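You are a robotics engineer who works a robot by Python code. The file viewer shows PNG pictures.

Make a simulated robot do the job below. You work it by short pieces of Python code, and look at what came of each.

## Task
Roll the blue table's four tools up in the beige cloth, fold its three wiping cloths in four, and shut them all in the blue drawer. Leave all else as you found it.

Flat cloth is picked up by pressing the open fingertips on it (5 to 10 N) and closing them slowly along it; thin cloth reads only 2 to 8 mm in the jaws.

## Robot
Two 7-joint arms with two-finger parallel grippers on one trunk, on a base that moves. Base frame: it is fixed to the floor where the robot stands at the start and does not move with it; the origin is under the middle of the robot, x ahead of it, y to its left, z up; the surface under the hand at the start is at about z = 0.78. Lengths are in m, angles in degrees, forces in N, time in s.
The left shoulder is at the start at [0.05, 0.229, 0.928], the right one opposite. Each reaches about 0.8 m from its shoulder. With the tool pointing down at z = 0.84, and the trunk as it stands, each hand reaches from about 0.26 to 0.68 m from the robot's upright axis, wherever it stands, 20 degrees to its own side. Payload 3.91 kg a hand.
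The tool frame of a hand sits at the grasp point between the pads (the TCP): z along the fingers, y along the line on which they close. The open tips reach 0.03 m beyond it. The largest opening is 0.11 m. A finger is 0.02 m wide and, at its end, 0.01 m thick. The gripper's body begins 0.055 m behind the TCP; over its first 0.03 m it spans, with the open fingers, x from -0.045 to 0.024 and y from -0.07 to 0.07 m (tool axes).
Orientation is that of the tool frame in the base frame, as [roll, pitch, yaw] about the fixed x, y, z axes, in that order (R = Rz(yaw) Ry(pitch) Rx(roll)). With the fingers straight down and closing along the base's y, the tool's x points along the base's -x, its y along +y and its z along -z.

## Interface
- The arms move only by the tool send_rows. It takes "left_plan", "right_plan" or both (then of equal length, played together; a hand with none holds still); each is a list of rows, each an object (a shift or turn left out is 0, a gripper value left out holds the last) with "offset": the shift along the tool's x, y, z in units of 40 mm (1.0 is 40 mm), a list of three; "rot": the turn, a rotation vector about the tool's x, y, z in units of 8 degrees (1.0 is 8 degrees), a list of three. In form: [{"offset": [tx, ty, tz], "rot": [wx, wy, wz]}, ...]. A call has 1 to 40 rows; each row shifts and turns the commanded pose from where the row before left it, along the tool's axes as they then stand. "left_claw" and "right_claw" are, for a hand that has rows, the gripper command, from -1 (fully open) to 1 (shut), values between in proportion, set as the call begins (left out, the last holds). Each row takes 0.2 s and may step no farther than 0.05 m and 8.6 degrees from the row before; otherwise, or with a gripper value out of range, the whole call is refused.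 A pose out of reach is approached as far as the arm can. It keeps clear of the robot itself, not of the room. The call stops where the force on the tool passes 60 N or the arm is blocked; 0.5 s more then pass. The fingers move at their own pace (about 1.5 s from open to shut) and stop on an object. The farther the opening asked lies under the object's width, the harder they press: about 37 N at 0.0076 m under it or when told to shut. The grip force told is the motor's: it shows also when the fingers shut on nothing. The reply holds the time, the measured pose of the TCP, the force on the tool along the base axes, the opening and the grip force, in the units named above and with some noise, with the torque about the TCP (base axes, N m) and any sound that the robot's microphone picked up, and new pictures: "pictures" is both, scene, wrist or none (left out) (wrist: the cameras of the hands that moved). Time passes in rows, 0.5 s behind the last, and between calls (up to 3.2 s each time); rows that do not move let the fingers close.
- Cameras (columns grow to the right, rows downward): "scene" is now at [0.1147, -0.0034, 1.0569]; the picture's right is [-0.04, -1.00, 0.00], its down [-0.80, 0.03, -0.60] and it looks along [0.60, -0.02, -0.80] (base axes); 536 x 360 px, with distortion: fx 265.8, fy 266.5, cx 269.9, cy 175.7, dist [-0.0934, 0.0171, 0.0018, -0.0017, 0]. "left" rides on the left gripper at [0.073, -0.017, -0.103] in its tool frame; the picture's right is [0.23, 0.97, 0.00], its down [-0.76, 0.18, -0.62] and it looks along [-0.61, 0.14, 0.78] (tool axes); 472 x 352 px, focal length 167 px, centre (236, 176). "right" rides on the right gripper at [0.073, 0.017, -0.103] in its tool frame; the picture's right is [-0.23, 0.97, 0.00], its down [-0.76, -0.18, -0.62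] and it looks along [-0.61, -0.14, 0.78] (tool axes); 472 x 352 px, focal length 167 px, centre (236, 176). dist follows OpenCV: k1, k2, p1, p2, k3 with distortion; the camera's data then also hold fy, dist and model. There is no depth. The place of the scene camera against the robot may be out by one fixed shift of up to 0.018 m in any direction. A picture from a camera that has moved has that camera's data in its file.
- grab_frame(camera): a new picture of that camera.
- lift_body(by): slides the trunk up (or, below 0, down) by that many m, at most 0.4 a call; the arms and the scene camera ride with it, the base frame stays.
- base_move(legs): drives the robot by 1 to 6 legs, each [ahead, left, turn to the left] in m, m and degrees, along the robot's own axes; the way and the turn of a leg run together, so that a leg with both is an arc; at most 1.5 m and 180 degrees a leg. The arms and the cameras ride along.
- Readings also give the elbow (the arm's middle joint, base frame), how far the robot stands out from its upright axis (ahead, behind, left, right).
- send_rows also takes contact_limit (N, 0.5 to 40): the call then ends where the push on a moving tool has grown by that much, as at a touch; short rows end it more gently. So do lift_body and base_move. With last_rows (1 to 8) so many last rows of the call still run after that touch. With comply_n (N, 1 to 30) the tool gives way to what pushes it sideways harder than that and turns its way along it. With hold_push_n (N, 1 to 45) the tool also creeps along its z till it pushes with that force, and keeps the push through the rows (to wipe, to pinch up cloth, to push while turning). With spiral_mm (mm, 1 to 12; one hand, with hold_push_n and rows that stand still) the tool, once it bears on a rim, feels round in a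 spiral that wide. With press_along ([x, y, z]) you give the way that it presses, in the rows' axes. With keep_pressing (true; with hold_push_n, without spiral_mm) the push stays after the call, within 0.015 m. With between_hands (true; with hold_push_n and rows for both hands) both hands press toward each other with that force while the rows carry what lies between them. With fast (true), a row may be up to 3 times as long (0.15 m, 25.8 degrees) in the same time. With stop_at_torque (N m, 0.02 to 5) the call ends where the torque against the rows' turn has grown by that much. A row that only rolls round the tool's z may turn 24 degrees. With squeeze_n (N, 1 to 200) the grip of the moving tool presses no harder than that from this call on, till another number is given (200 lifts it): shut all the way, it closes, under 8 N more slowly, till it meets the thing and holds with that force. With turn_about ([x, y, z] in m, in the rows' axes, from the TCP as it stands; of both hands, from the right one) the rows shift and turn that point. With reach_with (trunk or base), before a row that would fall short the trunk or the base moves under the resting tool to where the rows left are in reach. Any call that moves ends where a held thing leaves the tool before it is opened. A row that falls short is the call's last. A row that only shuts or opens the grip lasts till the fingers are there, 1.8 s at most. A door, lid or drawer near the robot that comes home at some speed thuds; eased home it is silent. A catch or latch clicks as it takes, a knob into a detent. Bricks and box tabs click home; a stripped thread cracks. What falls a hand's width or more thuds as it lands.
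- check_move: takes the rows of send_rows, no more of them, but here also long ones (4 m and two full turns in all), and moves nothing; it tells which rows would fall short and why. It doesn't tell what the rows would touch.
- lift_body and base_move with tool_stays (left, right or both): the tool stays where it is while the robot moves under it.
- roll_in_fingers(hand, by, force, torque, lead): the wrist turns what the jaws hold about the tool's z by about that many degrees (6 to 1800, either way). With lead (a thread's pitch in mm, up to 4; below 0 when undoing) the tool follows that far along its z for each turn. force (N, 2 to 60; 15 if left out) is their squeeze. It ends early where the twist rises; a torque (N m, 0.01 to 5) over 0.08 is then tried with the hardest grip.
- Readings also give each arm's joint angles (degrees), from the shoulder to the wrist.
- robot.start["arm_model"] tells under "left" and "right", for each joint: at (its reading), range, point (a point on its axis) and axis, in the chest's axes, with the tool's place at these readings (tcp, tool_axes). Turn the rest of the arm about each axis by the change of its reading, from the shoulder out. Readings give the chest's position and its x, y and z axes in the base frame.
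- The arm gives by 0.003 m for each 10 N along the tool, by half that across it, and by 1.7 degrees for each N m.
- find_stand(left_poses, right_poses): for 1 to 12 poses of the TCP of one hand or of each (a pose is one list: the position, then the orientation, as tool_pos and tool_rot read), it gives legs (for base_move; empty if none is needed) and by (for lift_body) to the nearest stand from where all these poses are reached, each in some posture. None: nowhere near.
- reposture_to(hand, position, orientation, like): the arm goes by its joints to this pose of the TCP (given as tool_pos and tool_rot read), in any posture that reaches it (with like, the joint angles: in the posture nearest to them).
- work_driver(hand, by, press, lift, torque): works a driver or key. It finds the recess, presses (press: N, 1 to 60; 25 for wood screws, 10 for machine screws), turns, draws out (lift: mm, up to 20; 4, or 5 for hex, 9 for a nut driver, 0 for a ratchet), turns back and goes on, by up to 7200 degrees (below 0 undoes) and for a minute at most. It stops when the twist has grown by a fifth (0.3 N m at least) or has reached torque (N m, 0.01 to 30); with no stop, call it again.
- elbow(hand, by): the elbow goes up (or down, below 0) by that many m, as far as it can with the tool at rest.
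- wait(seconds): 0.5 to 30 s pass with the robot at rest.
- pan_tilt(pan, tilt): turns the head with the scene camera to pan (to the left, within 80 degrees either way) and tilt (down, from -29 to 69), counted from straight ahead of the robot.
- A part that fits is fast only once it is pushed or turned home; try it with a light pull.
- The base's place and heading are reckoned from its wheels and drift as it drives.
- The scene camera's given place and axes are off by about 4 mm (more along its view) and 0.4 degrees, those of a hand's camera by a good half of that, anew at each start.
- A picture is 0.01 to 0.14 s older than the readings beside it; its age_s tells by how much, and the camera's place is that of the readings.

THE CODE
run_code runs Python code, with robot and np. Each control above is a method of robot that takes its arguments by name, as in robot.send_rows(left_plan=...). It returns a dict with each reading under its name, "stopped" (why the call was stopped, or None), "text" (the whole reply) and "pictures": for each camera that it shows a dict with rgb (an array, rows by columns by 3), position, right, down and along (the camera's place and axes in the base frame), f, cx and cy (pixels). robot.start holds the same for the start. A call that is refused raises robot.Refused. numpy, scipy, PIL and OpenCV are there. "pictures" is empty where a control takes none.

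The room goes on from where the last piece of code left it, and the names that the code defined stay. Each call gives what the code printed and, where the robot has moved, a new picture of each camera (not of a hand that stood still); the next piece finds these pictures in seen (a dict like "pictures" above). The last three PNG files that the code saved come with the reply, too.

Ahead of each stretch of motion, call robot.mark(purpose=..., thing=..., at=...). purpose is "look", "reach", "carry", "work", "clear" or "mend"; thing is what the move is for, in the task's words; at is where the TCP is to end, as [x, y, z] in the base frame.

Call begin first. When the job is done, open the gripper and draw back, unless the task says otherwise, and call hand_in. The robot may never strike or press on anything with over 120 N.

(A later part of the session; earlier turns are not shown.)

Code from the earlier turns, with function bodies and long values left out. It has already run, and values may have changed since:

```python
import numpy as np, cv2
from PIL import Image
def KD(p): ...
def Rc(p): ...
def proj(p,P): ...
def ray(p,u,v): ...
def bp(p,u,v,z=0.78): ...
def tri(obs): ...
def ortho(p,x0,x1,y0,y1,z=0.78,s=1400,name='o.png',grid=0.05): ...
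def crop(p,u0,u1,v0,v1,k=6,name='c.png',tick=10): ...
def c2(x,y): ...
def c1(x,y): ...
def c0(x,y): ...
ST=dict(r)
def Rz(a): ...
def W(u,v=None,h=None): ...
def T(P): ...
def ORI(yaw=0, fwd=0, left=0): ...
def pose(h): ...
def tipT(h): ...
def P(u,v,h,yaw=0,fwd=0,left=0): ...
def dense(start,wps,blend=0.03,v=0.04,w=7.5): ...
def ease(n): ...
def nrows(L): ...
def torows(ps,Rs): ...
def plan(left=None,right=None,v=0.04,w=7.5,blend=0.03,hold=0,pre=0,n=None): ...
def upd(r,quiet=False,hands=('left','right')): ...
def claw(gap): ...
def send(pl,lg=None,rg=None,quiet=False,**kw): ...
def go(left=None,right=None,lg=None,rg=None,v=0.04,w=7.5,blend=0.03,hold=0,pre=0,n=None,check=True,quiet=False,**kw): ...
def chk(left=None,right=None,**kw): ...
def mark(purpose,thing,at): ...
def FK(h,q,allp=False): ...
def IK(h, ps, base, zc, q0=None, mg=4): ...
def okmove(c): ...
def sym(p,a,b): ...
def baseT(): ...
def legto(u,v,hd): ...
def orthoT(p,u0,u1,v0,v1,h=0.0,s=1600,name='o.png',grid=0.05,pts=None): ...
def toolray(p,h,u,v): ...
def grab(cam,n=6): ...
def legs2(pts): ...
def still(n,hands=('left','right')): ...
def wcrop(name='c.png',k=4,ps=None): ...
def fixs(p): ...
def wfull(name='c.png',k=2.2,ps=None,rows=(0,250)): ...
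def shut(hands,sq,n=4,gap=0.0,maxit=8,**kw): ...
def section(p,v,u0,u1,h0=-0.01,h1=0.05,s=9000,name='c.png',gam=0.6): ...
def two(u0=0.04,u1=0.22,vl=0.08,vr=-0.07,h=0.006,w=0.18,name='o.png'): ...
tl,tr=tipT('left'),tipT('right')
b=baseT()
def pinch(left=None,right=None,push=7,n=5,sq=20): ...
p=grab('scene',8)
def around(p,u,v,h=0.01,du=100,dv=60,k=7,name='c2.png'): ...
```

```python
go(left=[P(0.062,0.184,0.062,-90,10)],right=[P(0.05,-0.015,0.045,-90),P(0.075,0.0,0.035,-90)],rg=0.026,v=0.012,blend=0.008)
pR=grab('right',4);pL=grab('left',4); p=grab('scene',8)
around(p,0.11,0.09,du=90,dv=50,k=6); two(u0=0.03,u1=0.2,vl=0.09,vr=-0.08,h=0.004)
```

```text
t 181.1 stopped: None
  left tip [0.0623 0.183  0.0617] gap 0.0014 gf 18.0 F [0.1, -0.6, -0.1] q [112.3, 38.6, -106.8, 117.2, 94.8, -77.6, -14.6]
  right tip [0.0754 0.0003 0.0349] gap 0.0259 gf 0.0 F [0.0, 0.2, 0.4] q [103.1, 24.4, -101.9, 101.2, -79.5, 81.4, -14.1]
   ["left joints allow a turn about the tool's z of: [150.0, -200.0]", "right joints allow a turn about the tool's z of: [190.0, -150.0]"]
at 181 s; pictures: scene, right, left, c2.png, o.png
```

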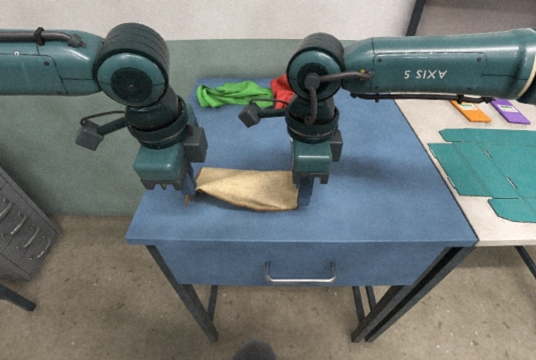

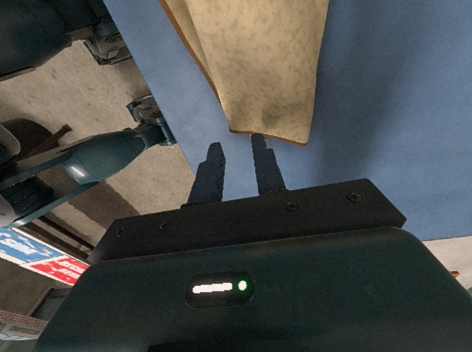

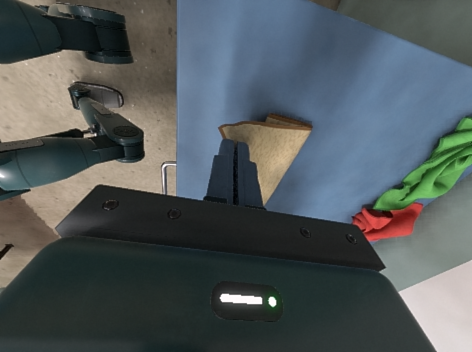

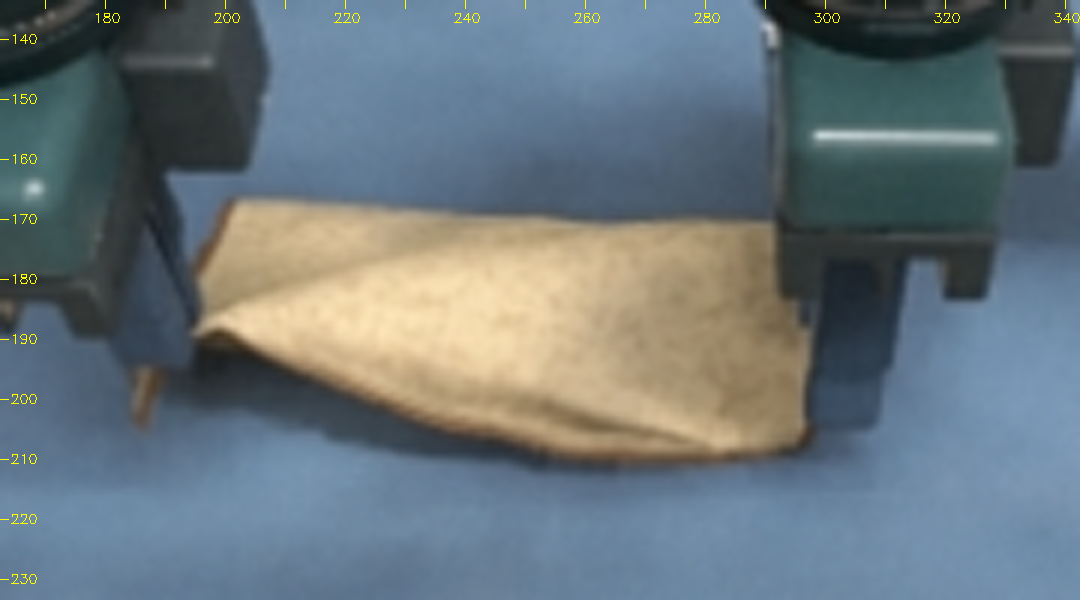

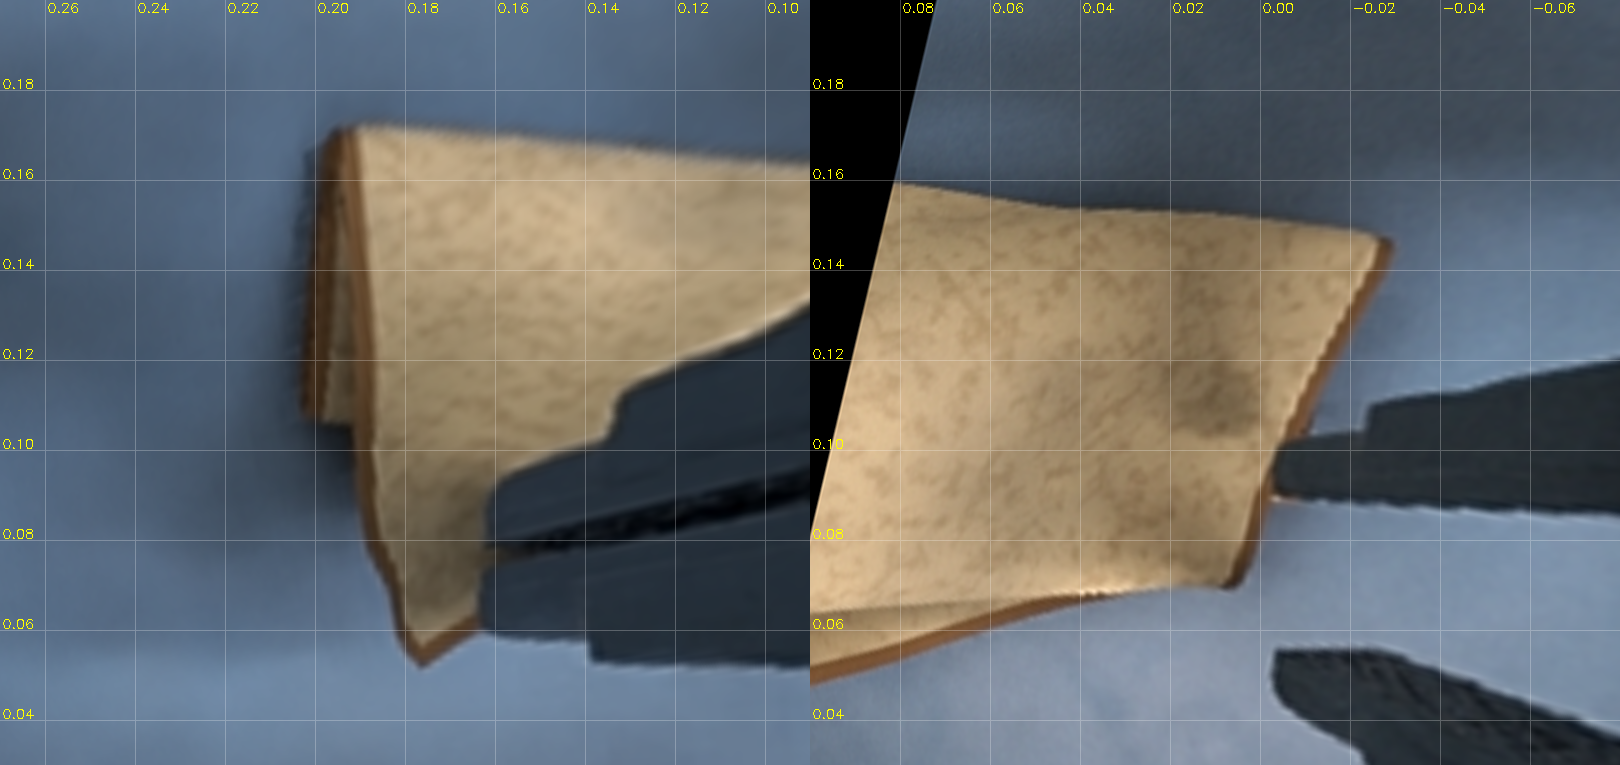

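```python
go(left=[P(0.05,0.184,0.035,-90,15),P(0.048,0.184,0.01,-90,15)],v=0.012,blend=0.005,quiet=True)
go(left=[P(0.047,0.184,0.007,-90,-3)],lg=0.03,n=3,squeeze_n=200,quiet=True)
go(left=[P(0.02,0.184,0.0055,-90,-6),P(0.0,0.184,0.006,-90,-6),P(0.0,0.19,0.04,-90,-3)],v=0.012,blend=0.003,quiet=True)
go(left=[P(0.06,0.25,0.065,-90,0,-25),P(0.11,0.275,0.055,-90,0,-50)],lg=0.1,v=0.03,blend=0.015,quiet=True)
go(right=[P(0.06,0.075,0.035,-90)],v=0.025,quiet=True)
pR=grab('right',4);pL=grab('left',6); p=grab('scene',8)
a=section(pL,0.2,0.02,0.19,s=6000,name=None); b=orthoT(pR,0.0,0.18,-0.04,0.19,h=0.004,s=4000,grid=0.02,name='o.png')
Image.fromarray(a).save('c.png')
```

```text
at 189 s; pictures: scene, right, left, o.png, c.png
```

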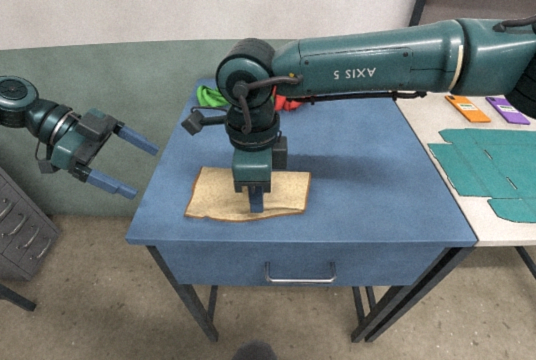

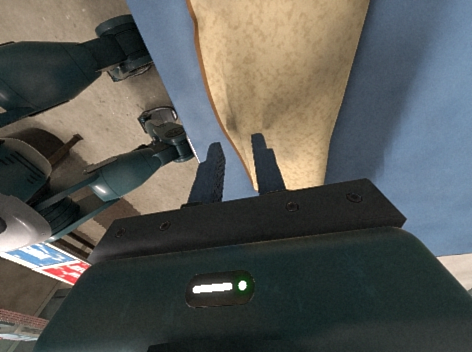

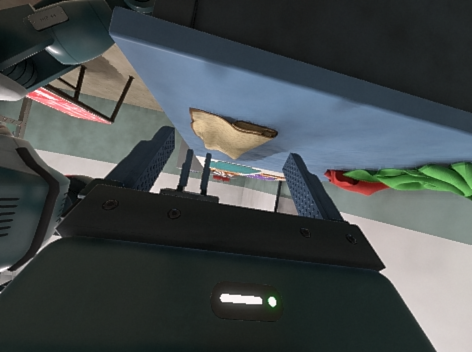

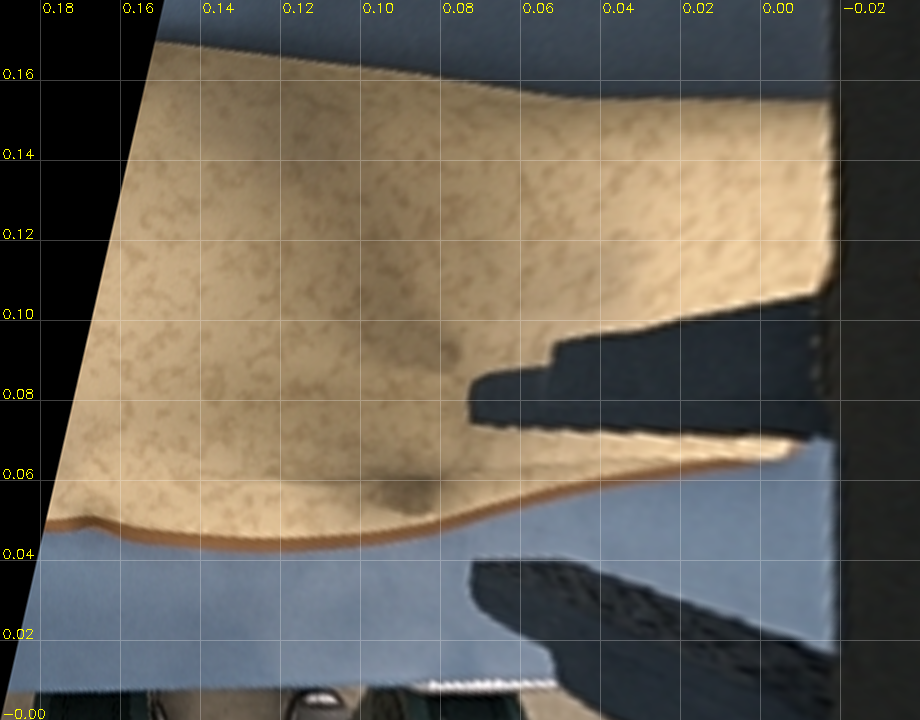

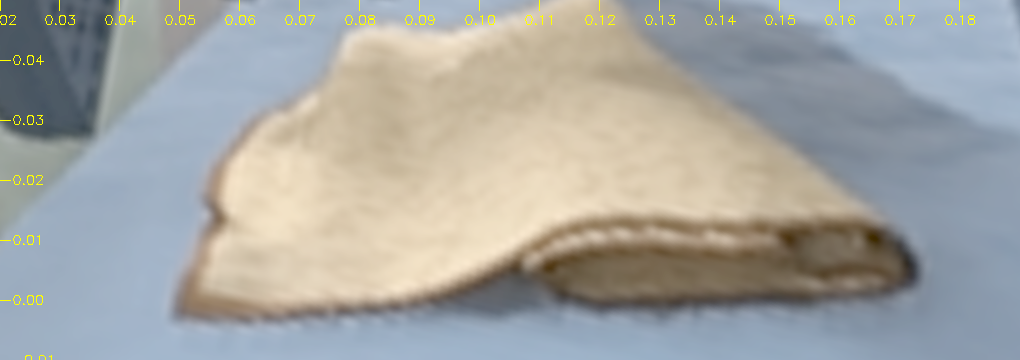

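```python
pinch(right=[P(0.063,0.085,0.012,-90),P(0.063,0.085,0.003,-90)])
go(right=[P(0.062,0.085,0.025,-90,8),P(0.035,0.082,0.045,-90,15)],v=0.008,blend=0.004)
def secview():
    global pL,pR,p
    pR=grab('right',4);pL=grab('left',6); p=grab('scene',6)
    a=section(pL,0.2,0.02,0.19,s=6000,name=None); b=orthoT(pR,0.06,0.18,-0.04,0.215,h=0.01,s=4000,grid=0.02,name=None)
    w=min(a.shape[1],b.shape[1]); Image.fromarray(np.vstack([a[:,:w],b[:,:w]])).save('c.png')
secview()
```

```text
shut [('right', 0.0022, 8.1, array([0.0634, 0.0849, 0.0016]), [-0.8, 0.1, 5.9])]
t 197.3 stopped: None
  right tip [0.035  0.0815 0.0422] gap 0.0022 gf 17.7 F [0.2, -0.2, -0.1] q [108.0, 10.5, -103.0, 109.9, -91.4, 77.4, 10.2]
   ["right joints allow a turn about the tool's z of: [160.0, -180.0]"]
at 197 s; pictures: scene, right, c.png
```

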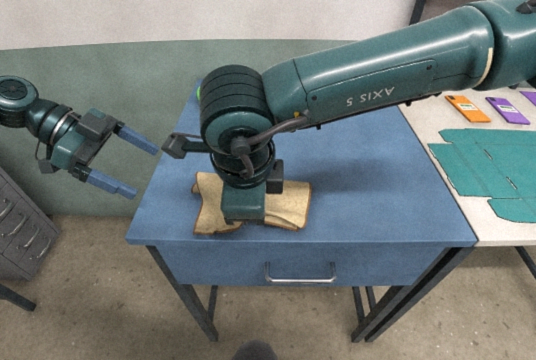

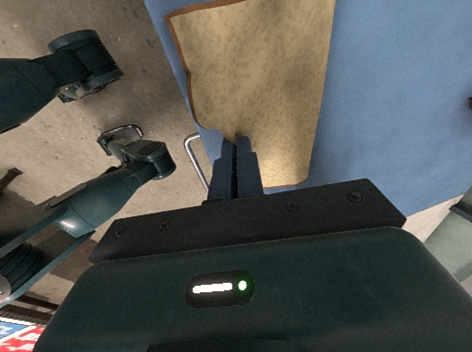

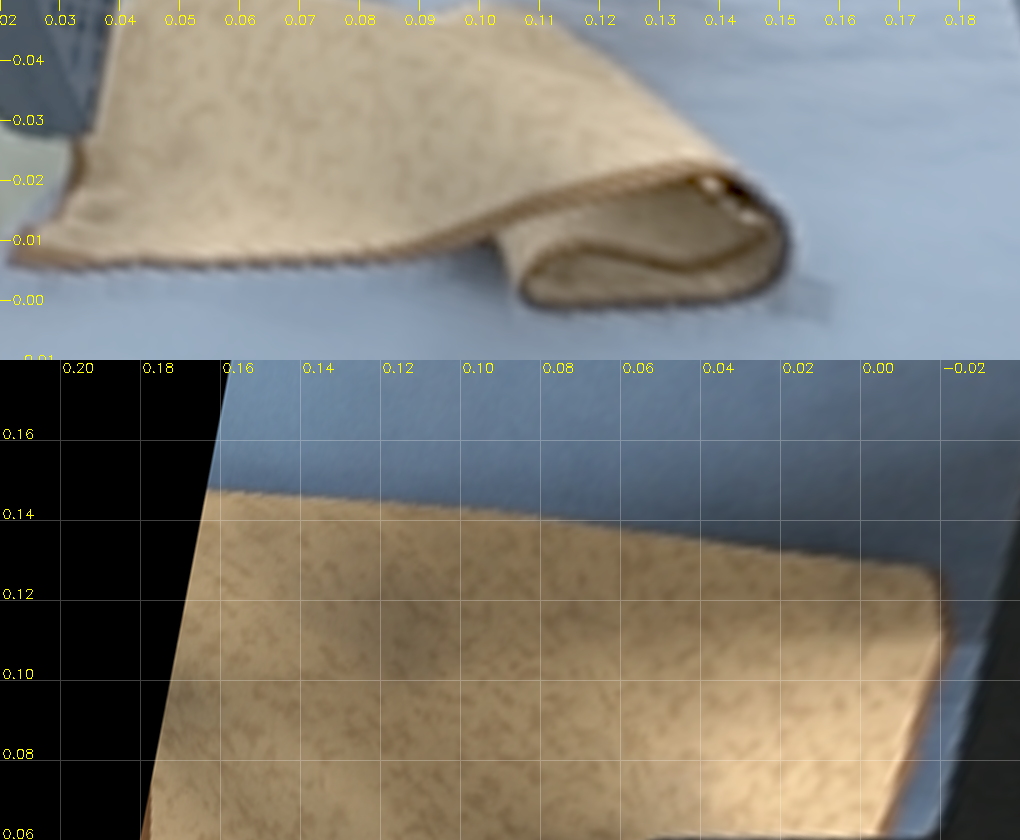

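```python
go(right=[P(0.026,0.081,0.022,-92,18),P(0.026,0.081,0.01,-92,15)],v=0.008,blend=0.004,quiet=True)
go(right=[P(0.025,0.081,0.008,-92,-3)],rg=0.03,n=3,squeeze_n=200,quiet=True)
go(right=[P(0.0,0.081,0.006,-92,-6),P(-0.025,0.081,0.006,-92,-6),P(-0.025,0.07,0.045,-92,-3)],v=0.012,blend=0.003,quiet=True)
mark("reach","tool roll",P(0.107,-0.003,0.0,-96))
go(right=[P(0.06,0.01,0.055,-96),P(0.107,-0.003,0.04,-96)],rg=0.062,v=0.03,blend=0.012,quiet=True)
pL=grab('left',6); a=section(pL,0.2,0.0,0.19,s=6000,name='c.png')
go(left=[P(0.125,0.22,0.06,-96,0,-20),P(0.127,0.188,0.04,-96)],lg=0.062,v=0.03,blend=0.012,quiet=True)
pR=grab('right',4);pL=grab('left',4)
two(u0=0.0,u1=0.18,vl=0.09,vr=-0.08,h=0.008)
```

```text
at 206 s; pictures: scene, right, left, c.png, o.png
```

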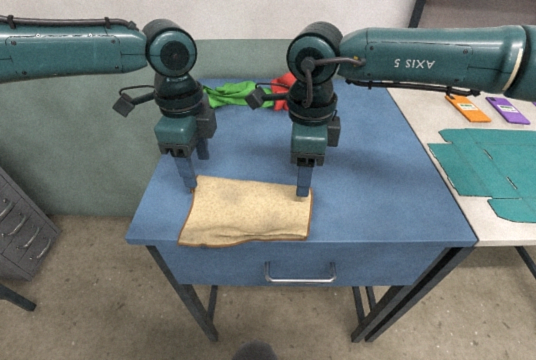

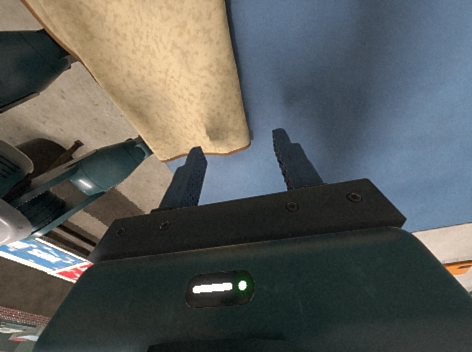

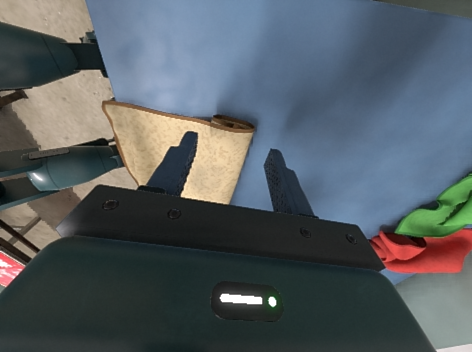

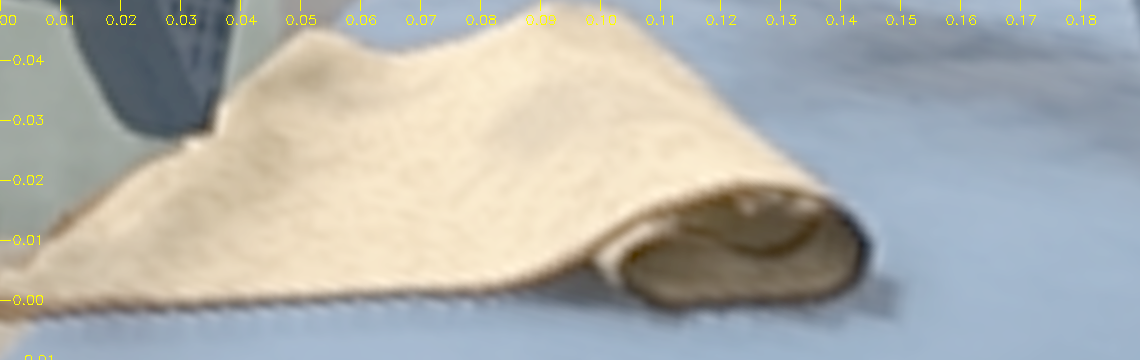

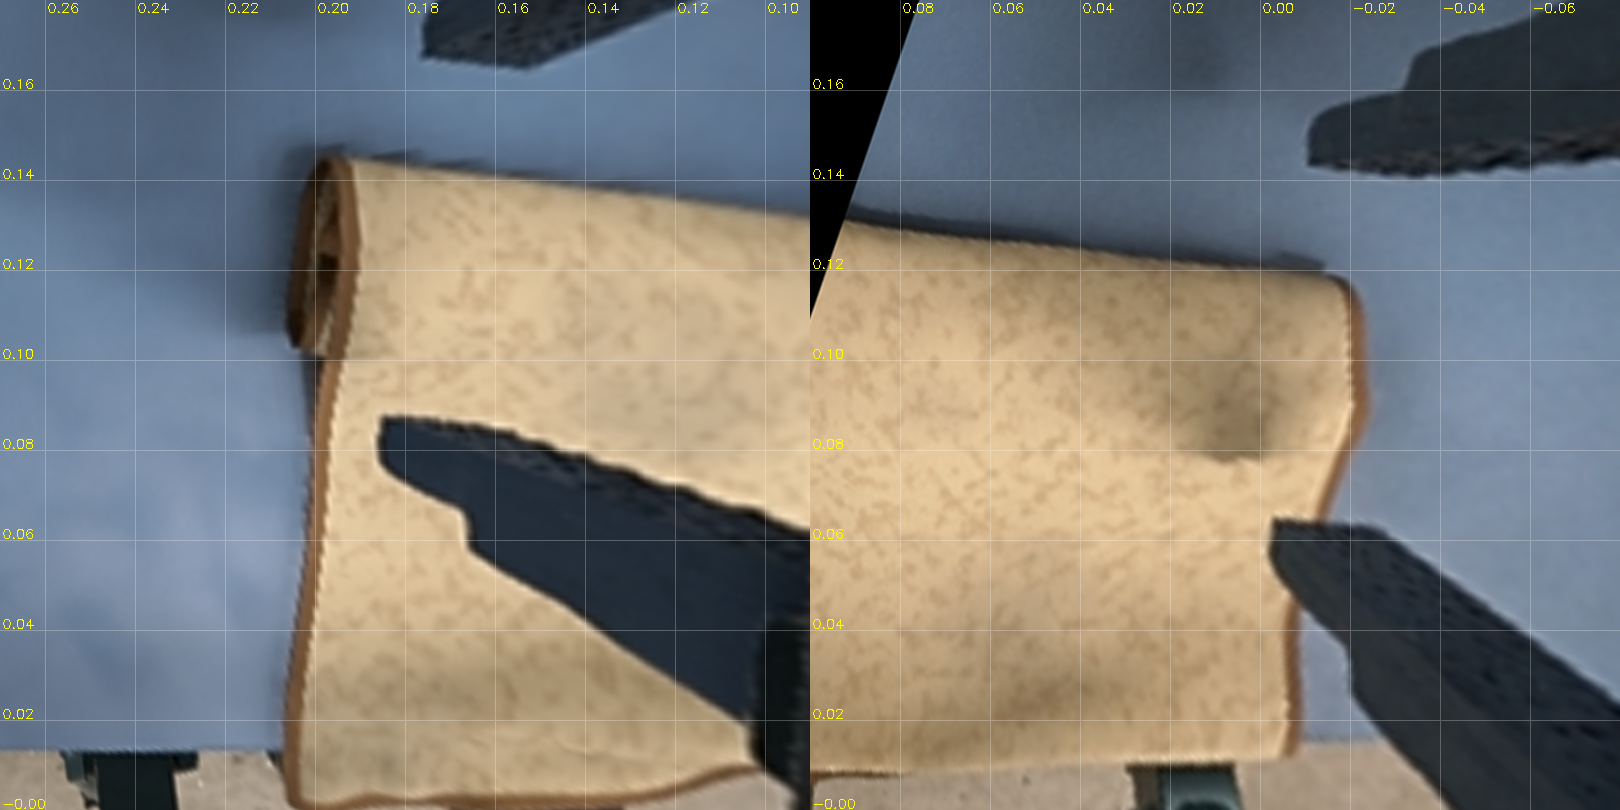

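```python
go(left=[P(0.122,0.185,0.03,-97),P(0.122,0.185,0.002,-97)],right=[P(0.099,-0.001,0.03,-97),P(0.099,-0.001,0.003,-97)],lg=0.054,rg=0.054,v=0.012,blend=0.004,quiet=True)
send(still(2),hold_push_n=2.5,quiet=True)
shut(['left','right'],12,n=6,hold_push_n=2.5)
send(still(2),lg=0,rg=0,squeeze_n=30)
mark("carry","tool roll",P(0.2,0.07,0.1,-90))
go(left=[P(0.123,0.185,0.04,-97)],right=[P(0.10,-0.001,0.04,-97)],v=0.008)
pR=grab('right',4);pL=grab('left',4);p=grab('scene',6)
around(p,0.1,0.09,0.03,du=90,dv=50,k=6)
```

```text
shut [('left', 0.0079, 12.1, array([0.1213, 0.1845, 0.0014]), [-1.5, -2.8, 2.6]), ('right', 0.0065, 20.2, array([ 0.0984, -0.0002,  0.0035]), [0.9, 2.2, 2.5])]
t 214.2 stopped: None
  left tip [0.121  0.1847 0.0014] gap 0.0054 gf 35.7 F [-0.3, -1.3, 2.8] q [104.0, 30.8, -111.3, 94.7, 101.4, -74.9, -37.7]
  right tip [ 0.0989 -0.0002  0.0035] gap 0.005 gf 31.9 F [-0.1, 1.0, 2.7] q [99.8, 22.5, -104.4, 95.3, -81.7, 78.8, -10.9]
   ["left joints allow a turn about the tool's z of: [130.0, -220.0]", "right joints allow a turn about the tool's z of: [200.0, -160.0]"]
t 215.7 stopped: None
  left tip [0.1239 0.1848 0.0393] gap 0.0054 gf 35.2 F [-0.5, -1.2, -0.6] q [107.0, 30.8, -108.7, 93.8, 104.2, -79.6, -38.6]
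  right tip [ 0.0997 -0.0011  0.0388] gap 0.005 gf 31.7 F [-0.2, 0.9, -0.6] q [102.9, 23.1, -101.9, 95.6, -79.1, 82.1, -11.7]
   ["left joints allow a turn about the tool's z of: [130.0, -220.0]", "right joints allow a turn about the tool's z of: [200.0, -160.0]"]
at 216 s; pictures: scene, right, left, c2.png
```

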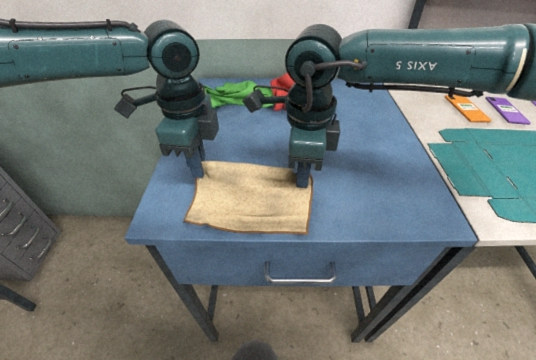

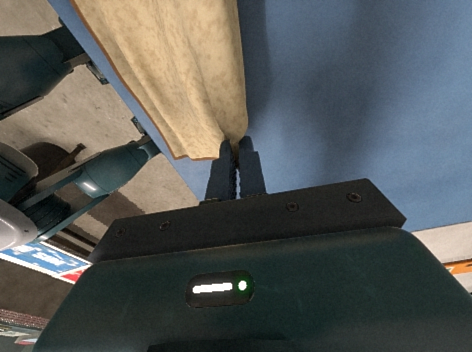

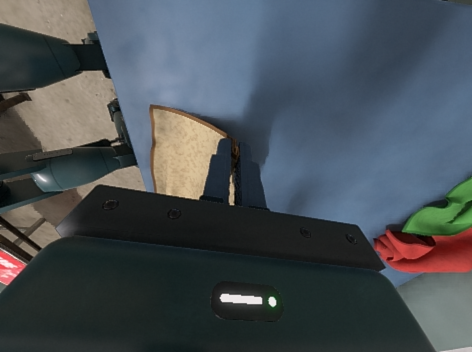

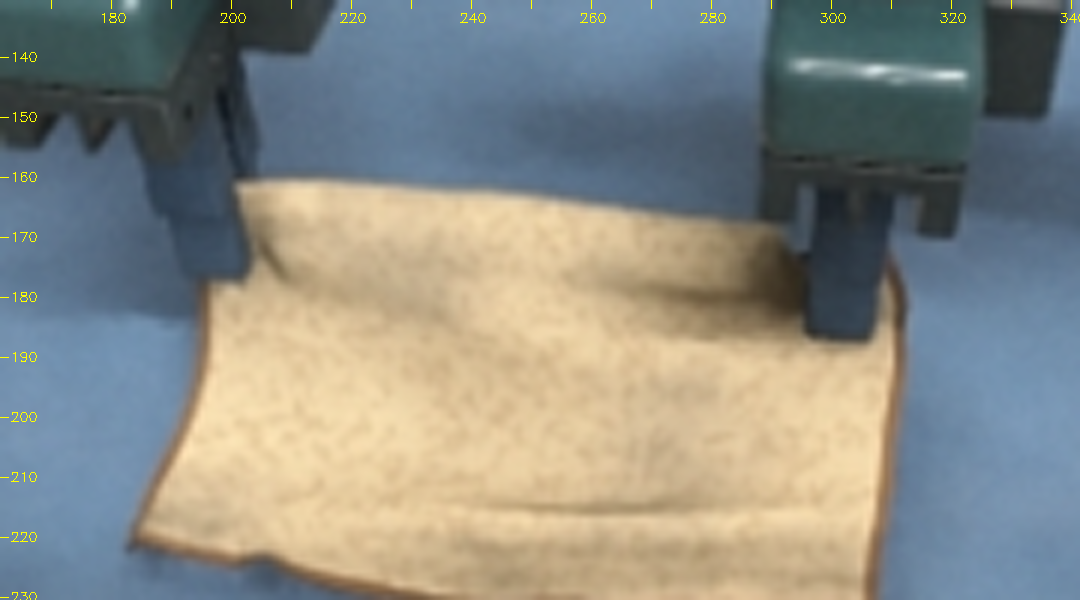

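```python
def both(path,vl,vr,yaw=-90,dl=0.0,**kw):
    return go(left=[P(u+dl,vl,h,yaw,f) for u,h,f in path],right=[P(u,vr,h,yaw,f) for u,h,f in path],**kw)
go(left=[P(0.14,0.205,0.10,-94,3),P(0.19,0.257,0.115,-90,10)],right=[P(0.128,0.0185,0.10,-94,3),P(0.19,0.070,0.115,-90,10)],v=0.015,blend=0.012)
p=grab('scene',6); around(p,0.17,0.165,0.07,du=90,dv=55,k=5)
```

```text
t 218.4 stopped: None
  left tip [0.1905 0.2564 0.1156] gap 0.0054 gf 35.6 F [0.0, -1.5, -0.6] q [113.8, 36.7, -108.0, 85.8, 101.9, -81.5, -44.7]
  right tip [0.1905 0.0702 0.1144] gap 0.005 gf 31.3 F [-0.4, 0.2, -0.3] q [106.9, 5.8, -98.1, 68.1, -81.0, 86.0, -27.5]
   ["left joints allow a turn about the tool's z of: [120.0, -230.0]", "right joints allow a turn about the tool's z of: [200.0, -140.0]"]
at 219 s; pictures: scene, right, left, c2.png
```

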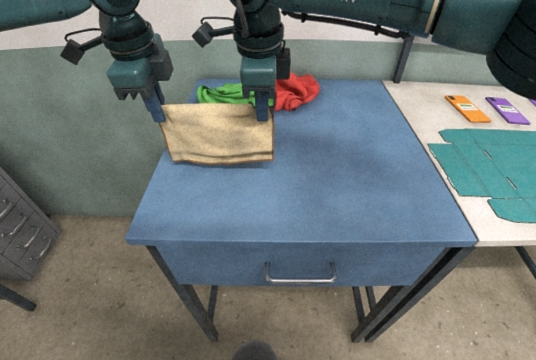

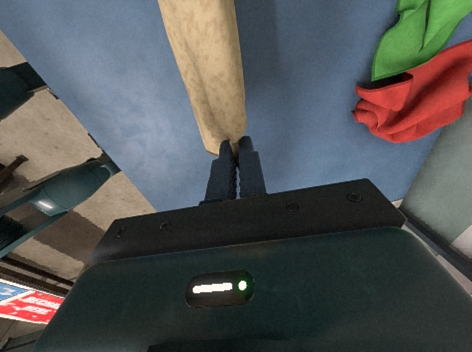

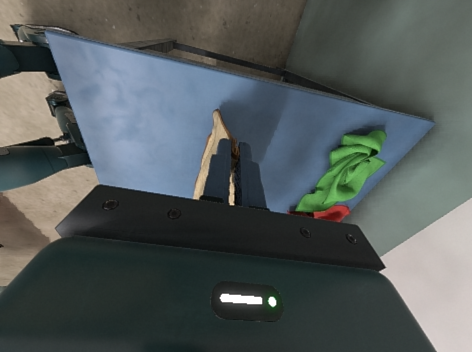

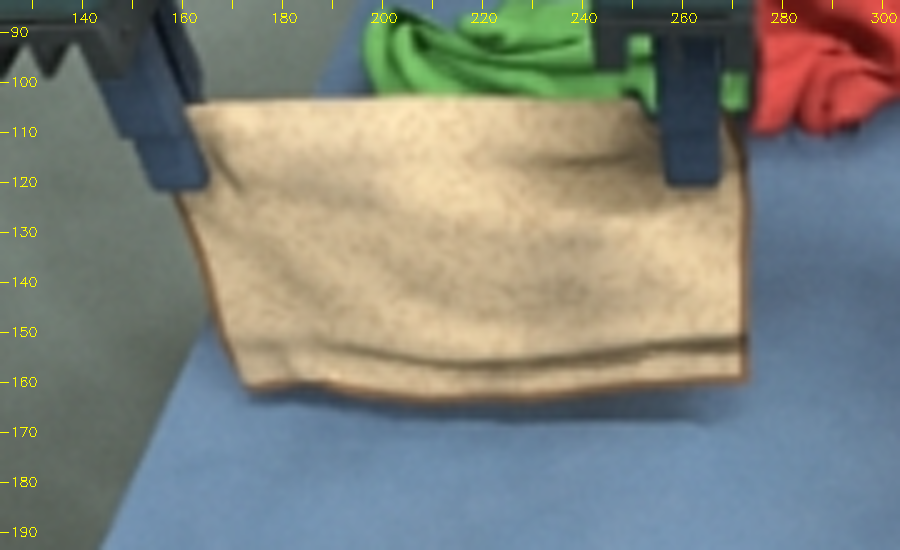

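```python
mark("work","tool roll",P(0.075,0.07,0.01,-90,-25))
both([(0.185,0.09,10),(0.155,0.072,5),(0.115,0.042,-5),(0.088,0.02,-18),(0.075,0.011,-25)],0.2565,0.070,v=0.012,w=4,blend=0.006)
pR=grab('right',4);pL=grab('left',4);p=grab('scene',6)
two(u0=0.02,u1=0.2,vl=0.15,vr=0.0,h=0.004)
```

```text
t 222.9 stopped: None
  left tip [0.075  0.2565 0.01  ] gap 0.0054 gf 35.2 F [0.0, -0.8, 0.3] q [101.2, 35.4, -112.0, 84.2, 118.4, -93.7, -46.9]
  right tip [0.0751 0.0695 0.0123] gap 0.005 gf 30.6 F [-0.3, 1.0, -0.4] q [92.0, 5.3, -98.1, 66.1, -63.1, 95.7, -28.6]
   ["left joints allow a turn about the tool's z of: [130.0, -230.0]", "right joints allow a turn about the tool's z of: [220.0, -140.0]"]
at 223 s; pictures: scene, right, left, o.png
```

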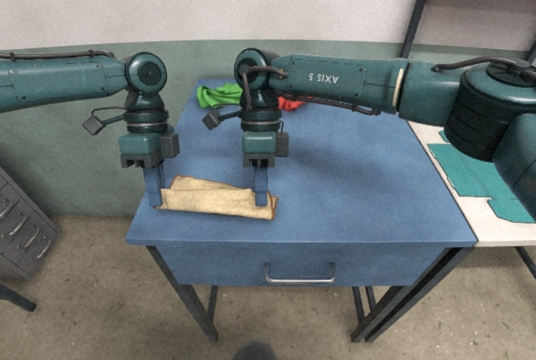

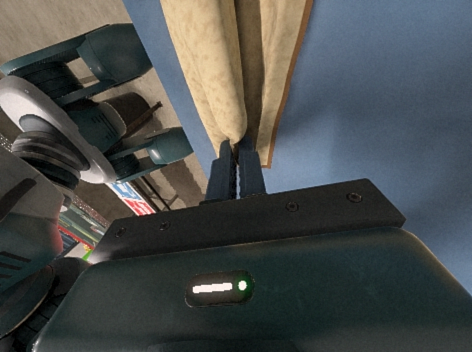

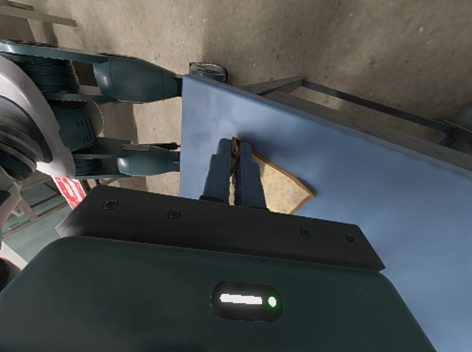

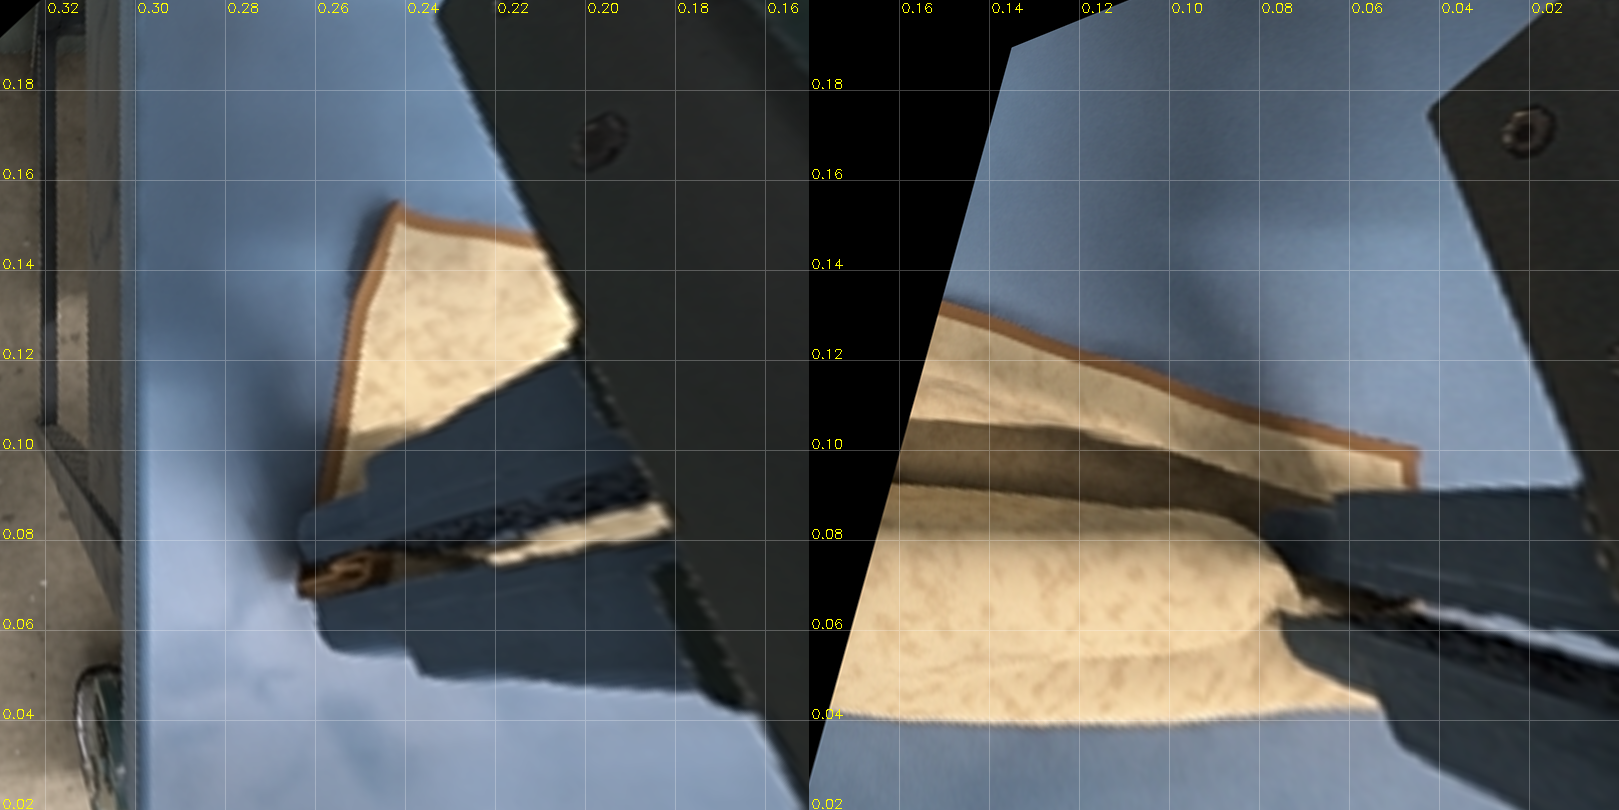

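```python
mark("mend","tool roll",P(0.085,0.07,0.012,-90,30))
both([(0.085,0.04,-5),(0.12,0.075,20),(0.15,0.08,35)],0.2565,0.070,v=0.015,w=6,blend=0.008,quiet=True)
both([(0.125,0.055,36),(0.098,0.03,36),(0.078,0.014,32)],0.2565,0.070,v=0.01,w=4,blend=0.006)
pR=grab('right',4);pL=grab('left',4);p=grab('scene',6)
two(u0=0.02,u1=0.2,vl=0.15,vr=0.0,h=0.004)
```

```text
t 229.3 stopped: None
  left tip [0.0776 0.2559 0.0134] gap 0.0054 gf 34.7 F [0.5, -2.2, -0.7] q [109.2, 55.2, -119.2, 134.1, 55.1, -68.2, -3.0]
  right tip [0.0778 0.0693 0.0145] gap 0.0047 gf 30.4 F [0.1, 0.7, 0.7] q [107.0, 9.5, -111.4, 114.5, -114.0, 76.0, 21.6]
   ["left joints allow a turn about the tool's z of: [180.0, -190.0]", "right joints allow a turn about the tool's z of: [180.0, -200.0]"]
at 229 s; pictures: scene, right, left, o.png
```

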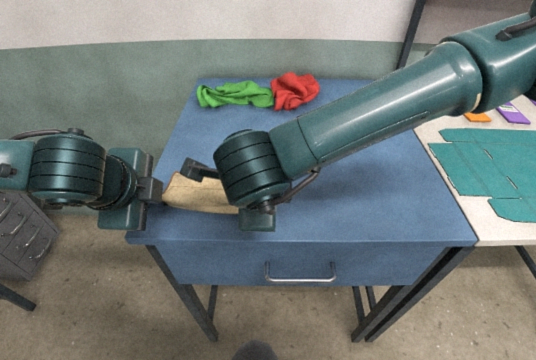

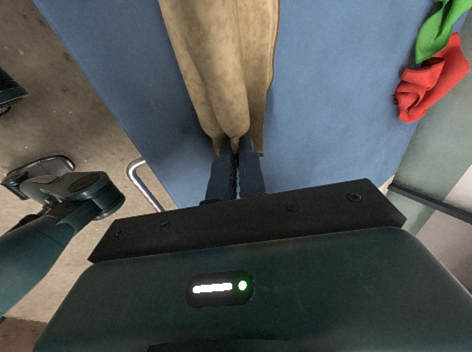

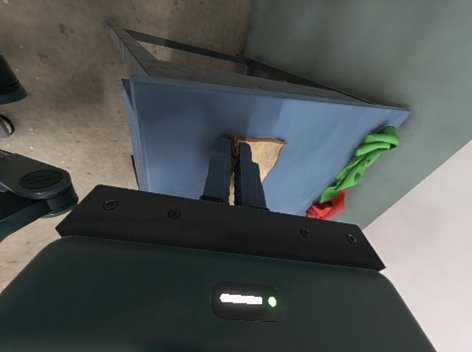

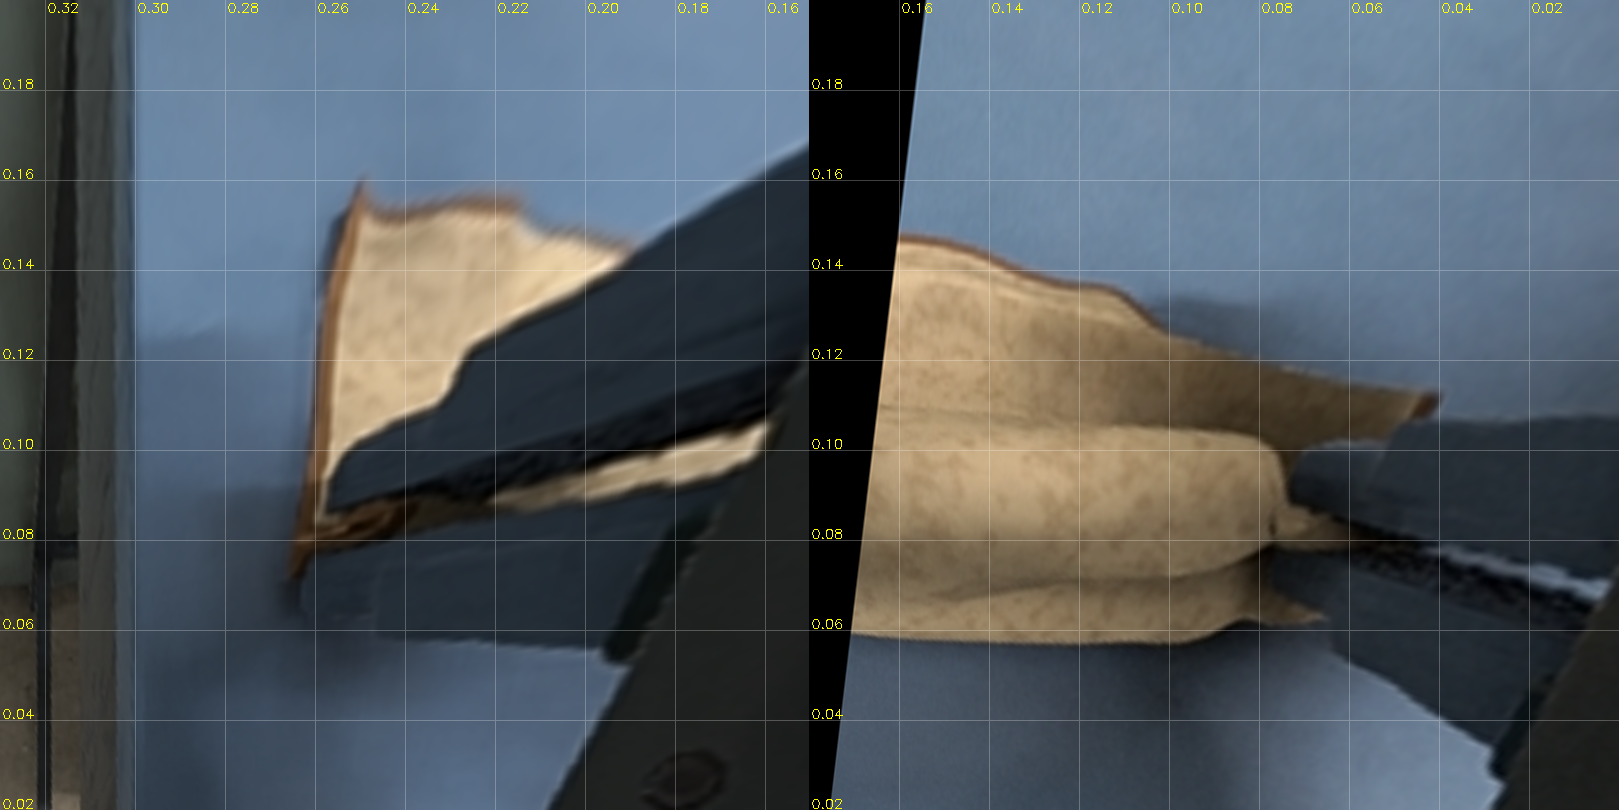

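```python
mark("work","tool roll",P(0.088,0.07,0.01,-90,-25))
both([(0.082,0.008,5),(0.088,0.0095,-28)],0.2565,0.070,v=0.01,w=7,blend=0.002,quiet=True)
mark("clear","tool roll",P(0.125,0.07,0.055,-90,-15))
both([(0.088,0.014,-26)],0.2565,0.070,lg=0.026,rg=0.026,n=3,squeeze_n=200,quiet=True)
both([(0.105,0.05,-22),(0.12,0.06,-12)],0.2565,0.070,v=0.015,blend=0.006,quiet=True)
pR=grab('right',4);pL=grab('left',4);p=grab('scene',6)
two(u0=0.02,u1=0.2,vl=0.15,vr=0.0,h=0.006); around(p,0.1,0.165,0.0,du=80,dv=35,k=7)
```

```text
at 235 s; pictures: scene, right, left, o.png, c2.png
```

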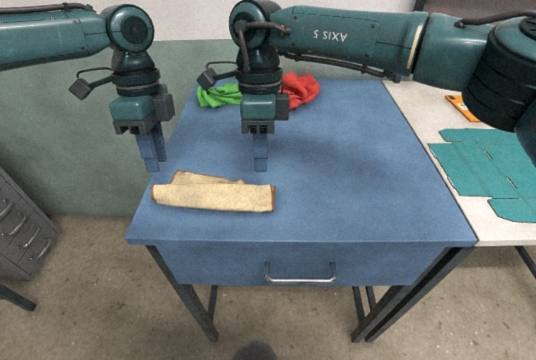

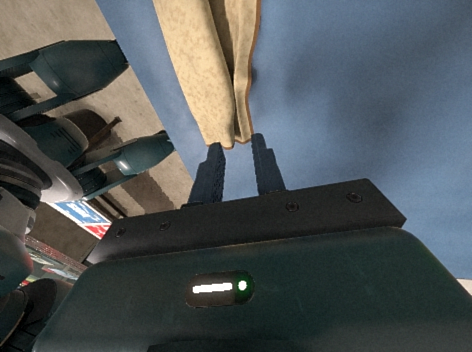

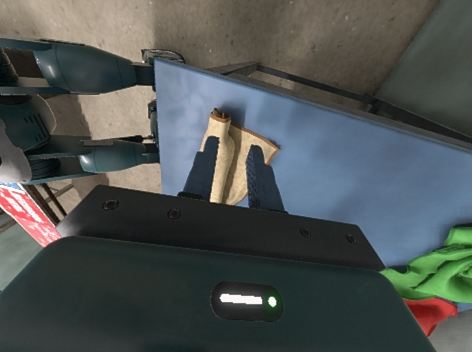

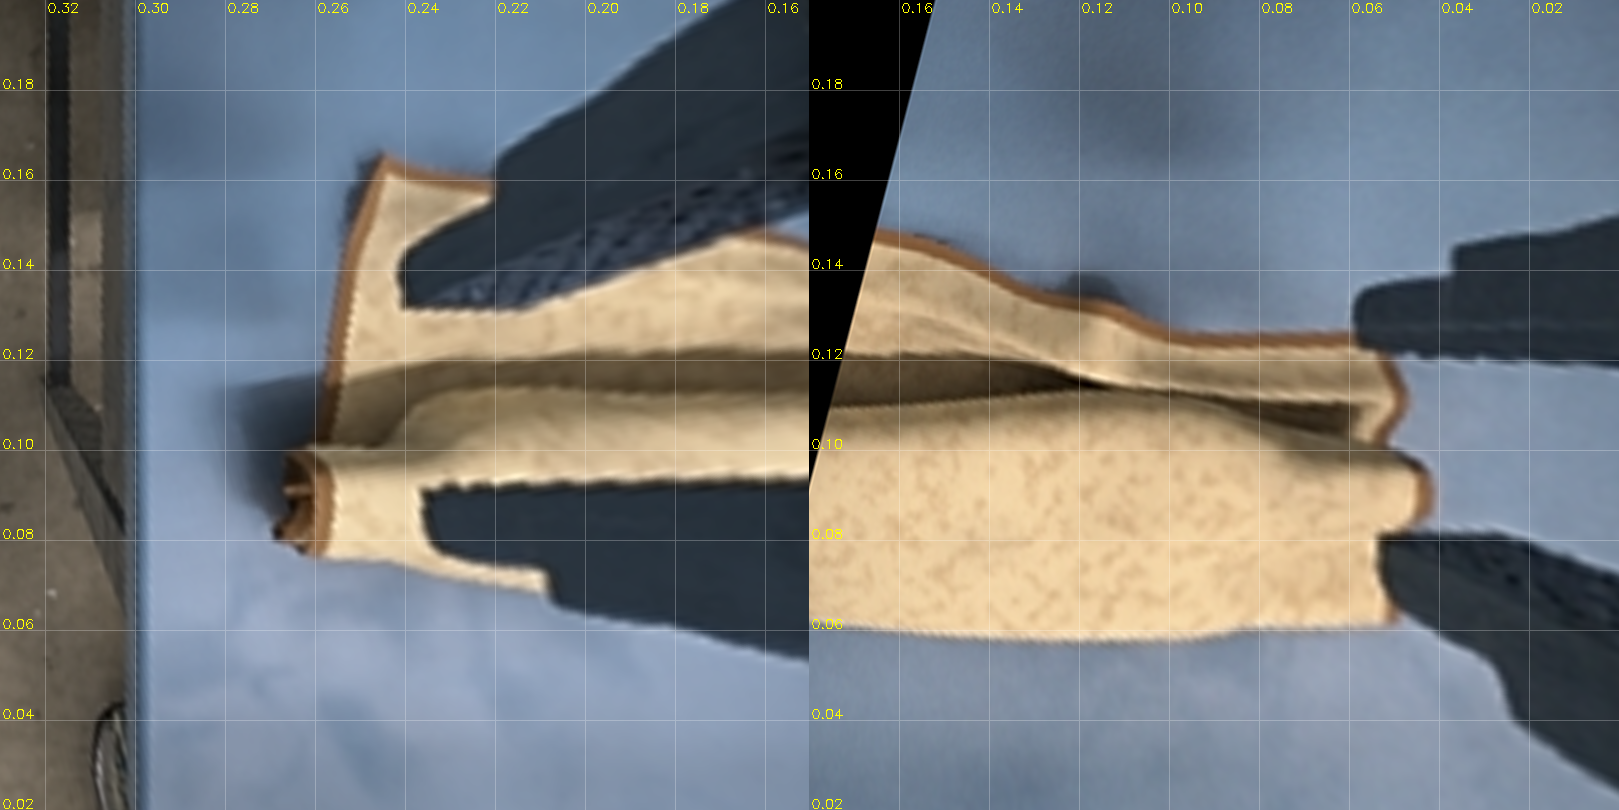

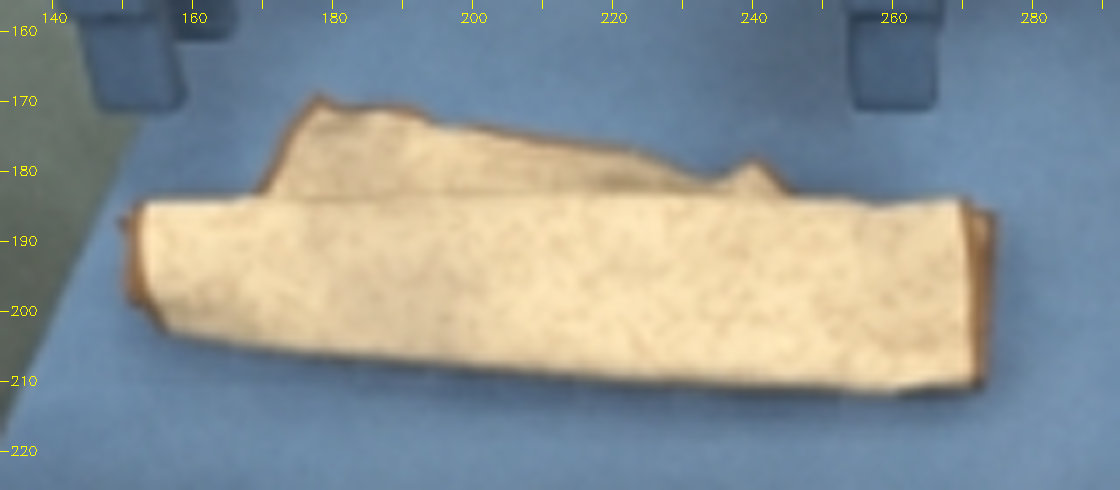

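```python
mark("reach","tool roll",P(0.089,0.252,0.017,-90,0,-90))
go(left=[P(0.10,0.30,0.065,-90,0,-35),P(0.089,0.315,0.04,-90,0,-80),P(0.089,0.30,0.02,-90,0,-90)],right=[P(0.12,-0.05,0.09,-60),P(0.10,-0.16,0.10,-30)],lg=0.046,v=0.035,blend=0.015)
pL=grab('left',6);p=grab('scene',6)
section(pL,0.268,0.03,0.19,s=7000,name='c.png');
```

```text
t 238.2 stopped: None
  left tip [0.0894 0.3009 0.0204] gap 0.0464 gf 0.0 F [1.7, -0.9, 1.3] q [41.3, 59.9, -57.3, 72.8, 163.8, -82.5, -107.4]
  right tip [ 0.0996 -0.1605  0.1009] gap 0.0256 gf 0.1 F [-0.8, 0.0, 0.1] q [105.5, 48.6, -94.5, 102.8, -78.5, 94.7, -94.6]
   ["left joints allow a turn about the tool's z of: [90.0, -280.0]", "right joints allow a turn about the tool's z of: [270.0, -70.0]"]
at 238 s; pictures: scene, right, left, c.png
```

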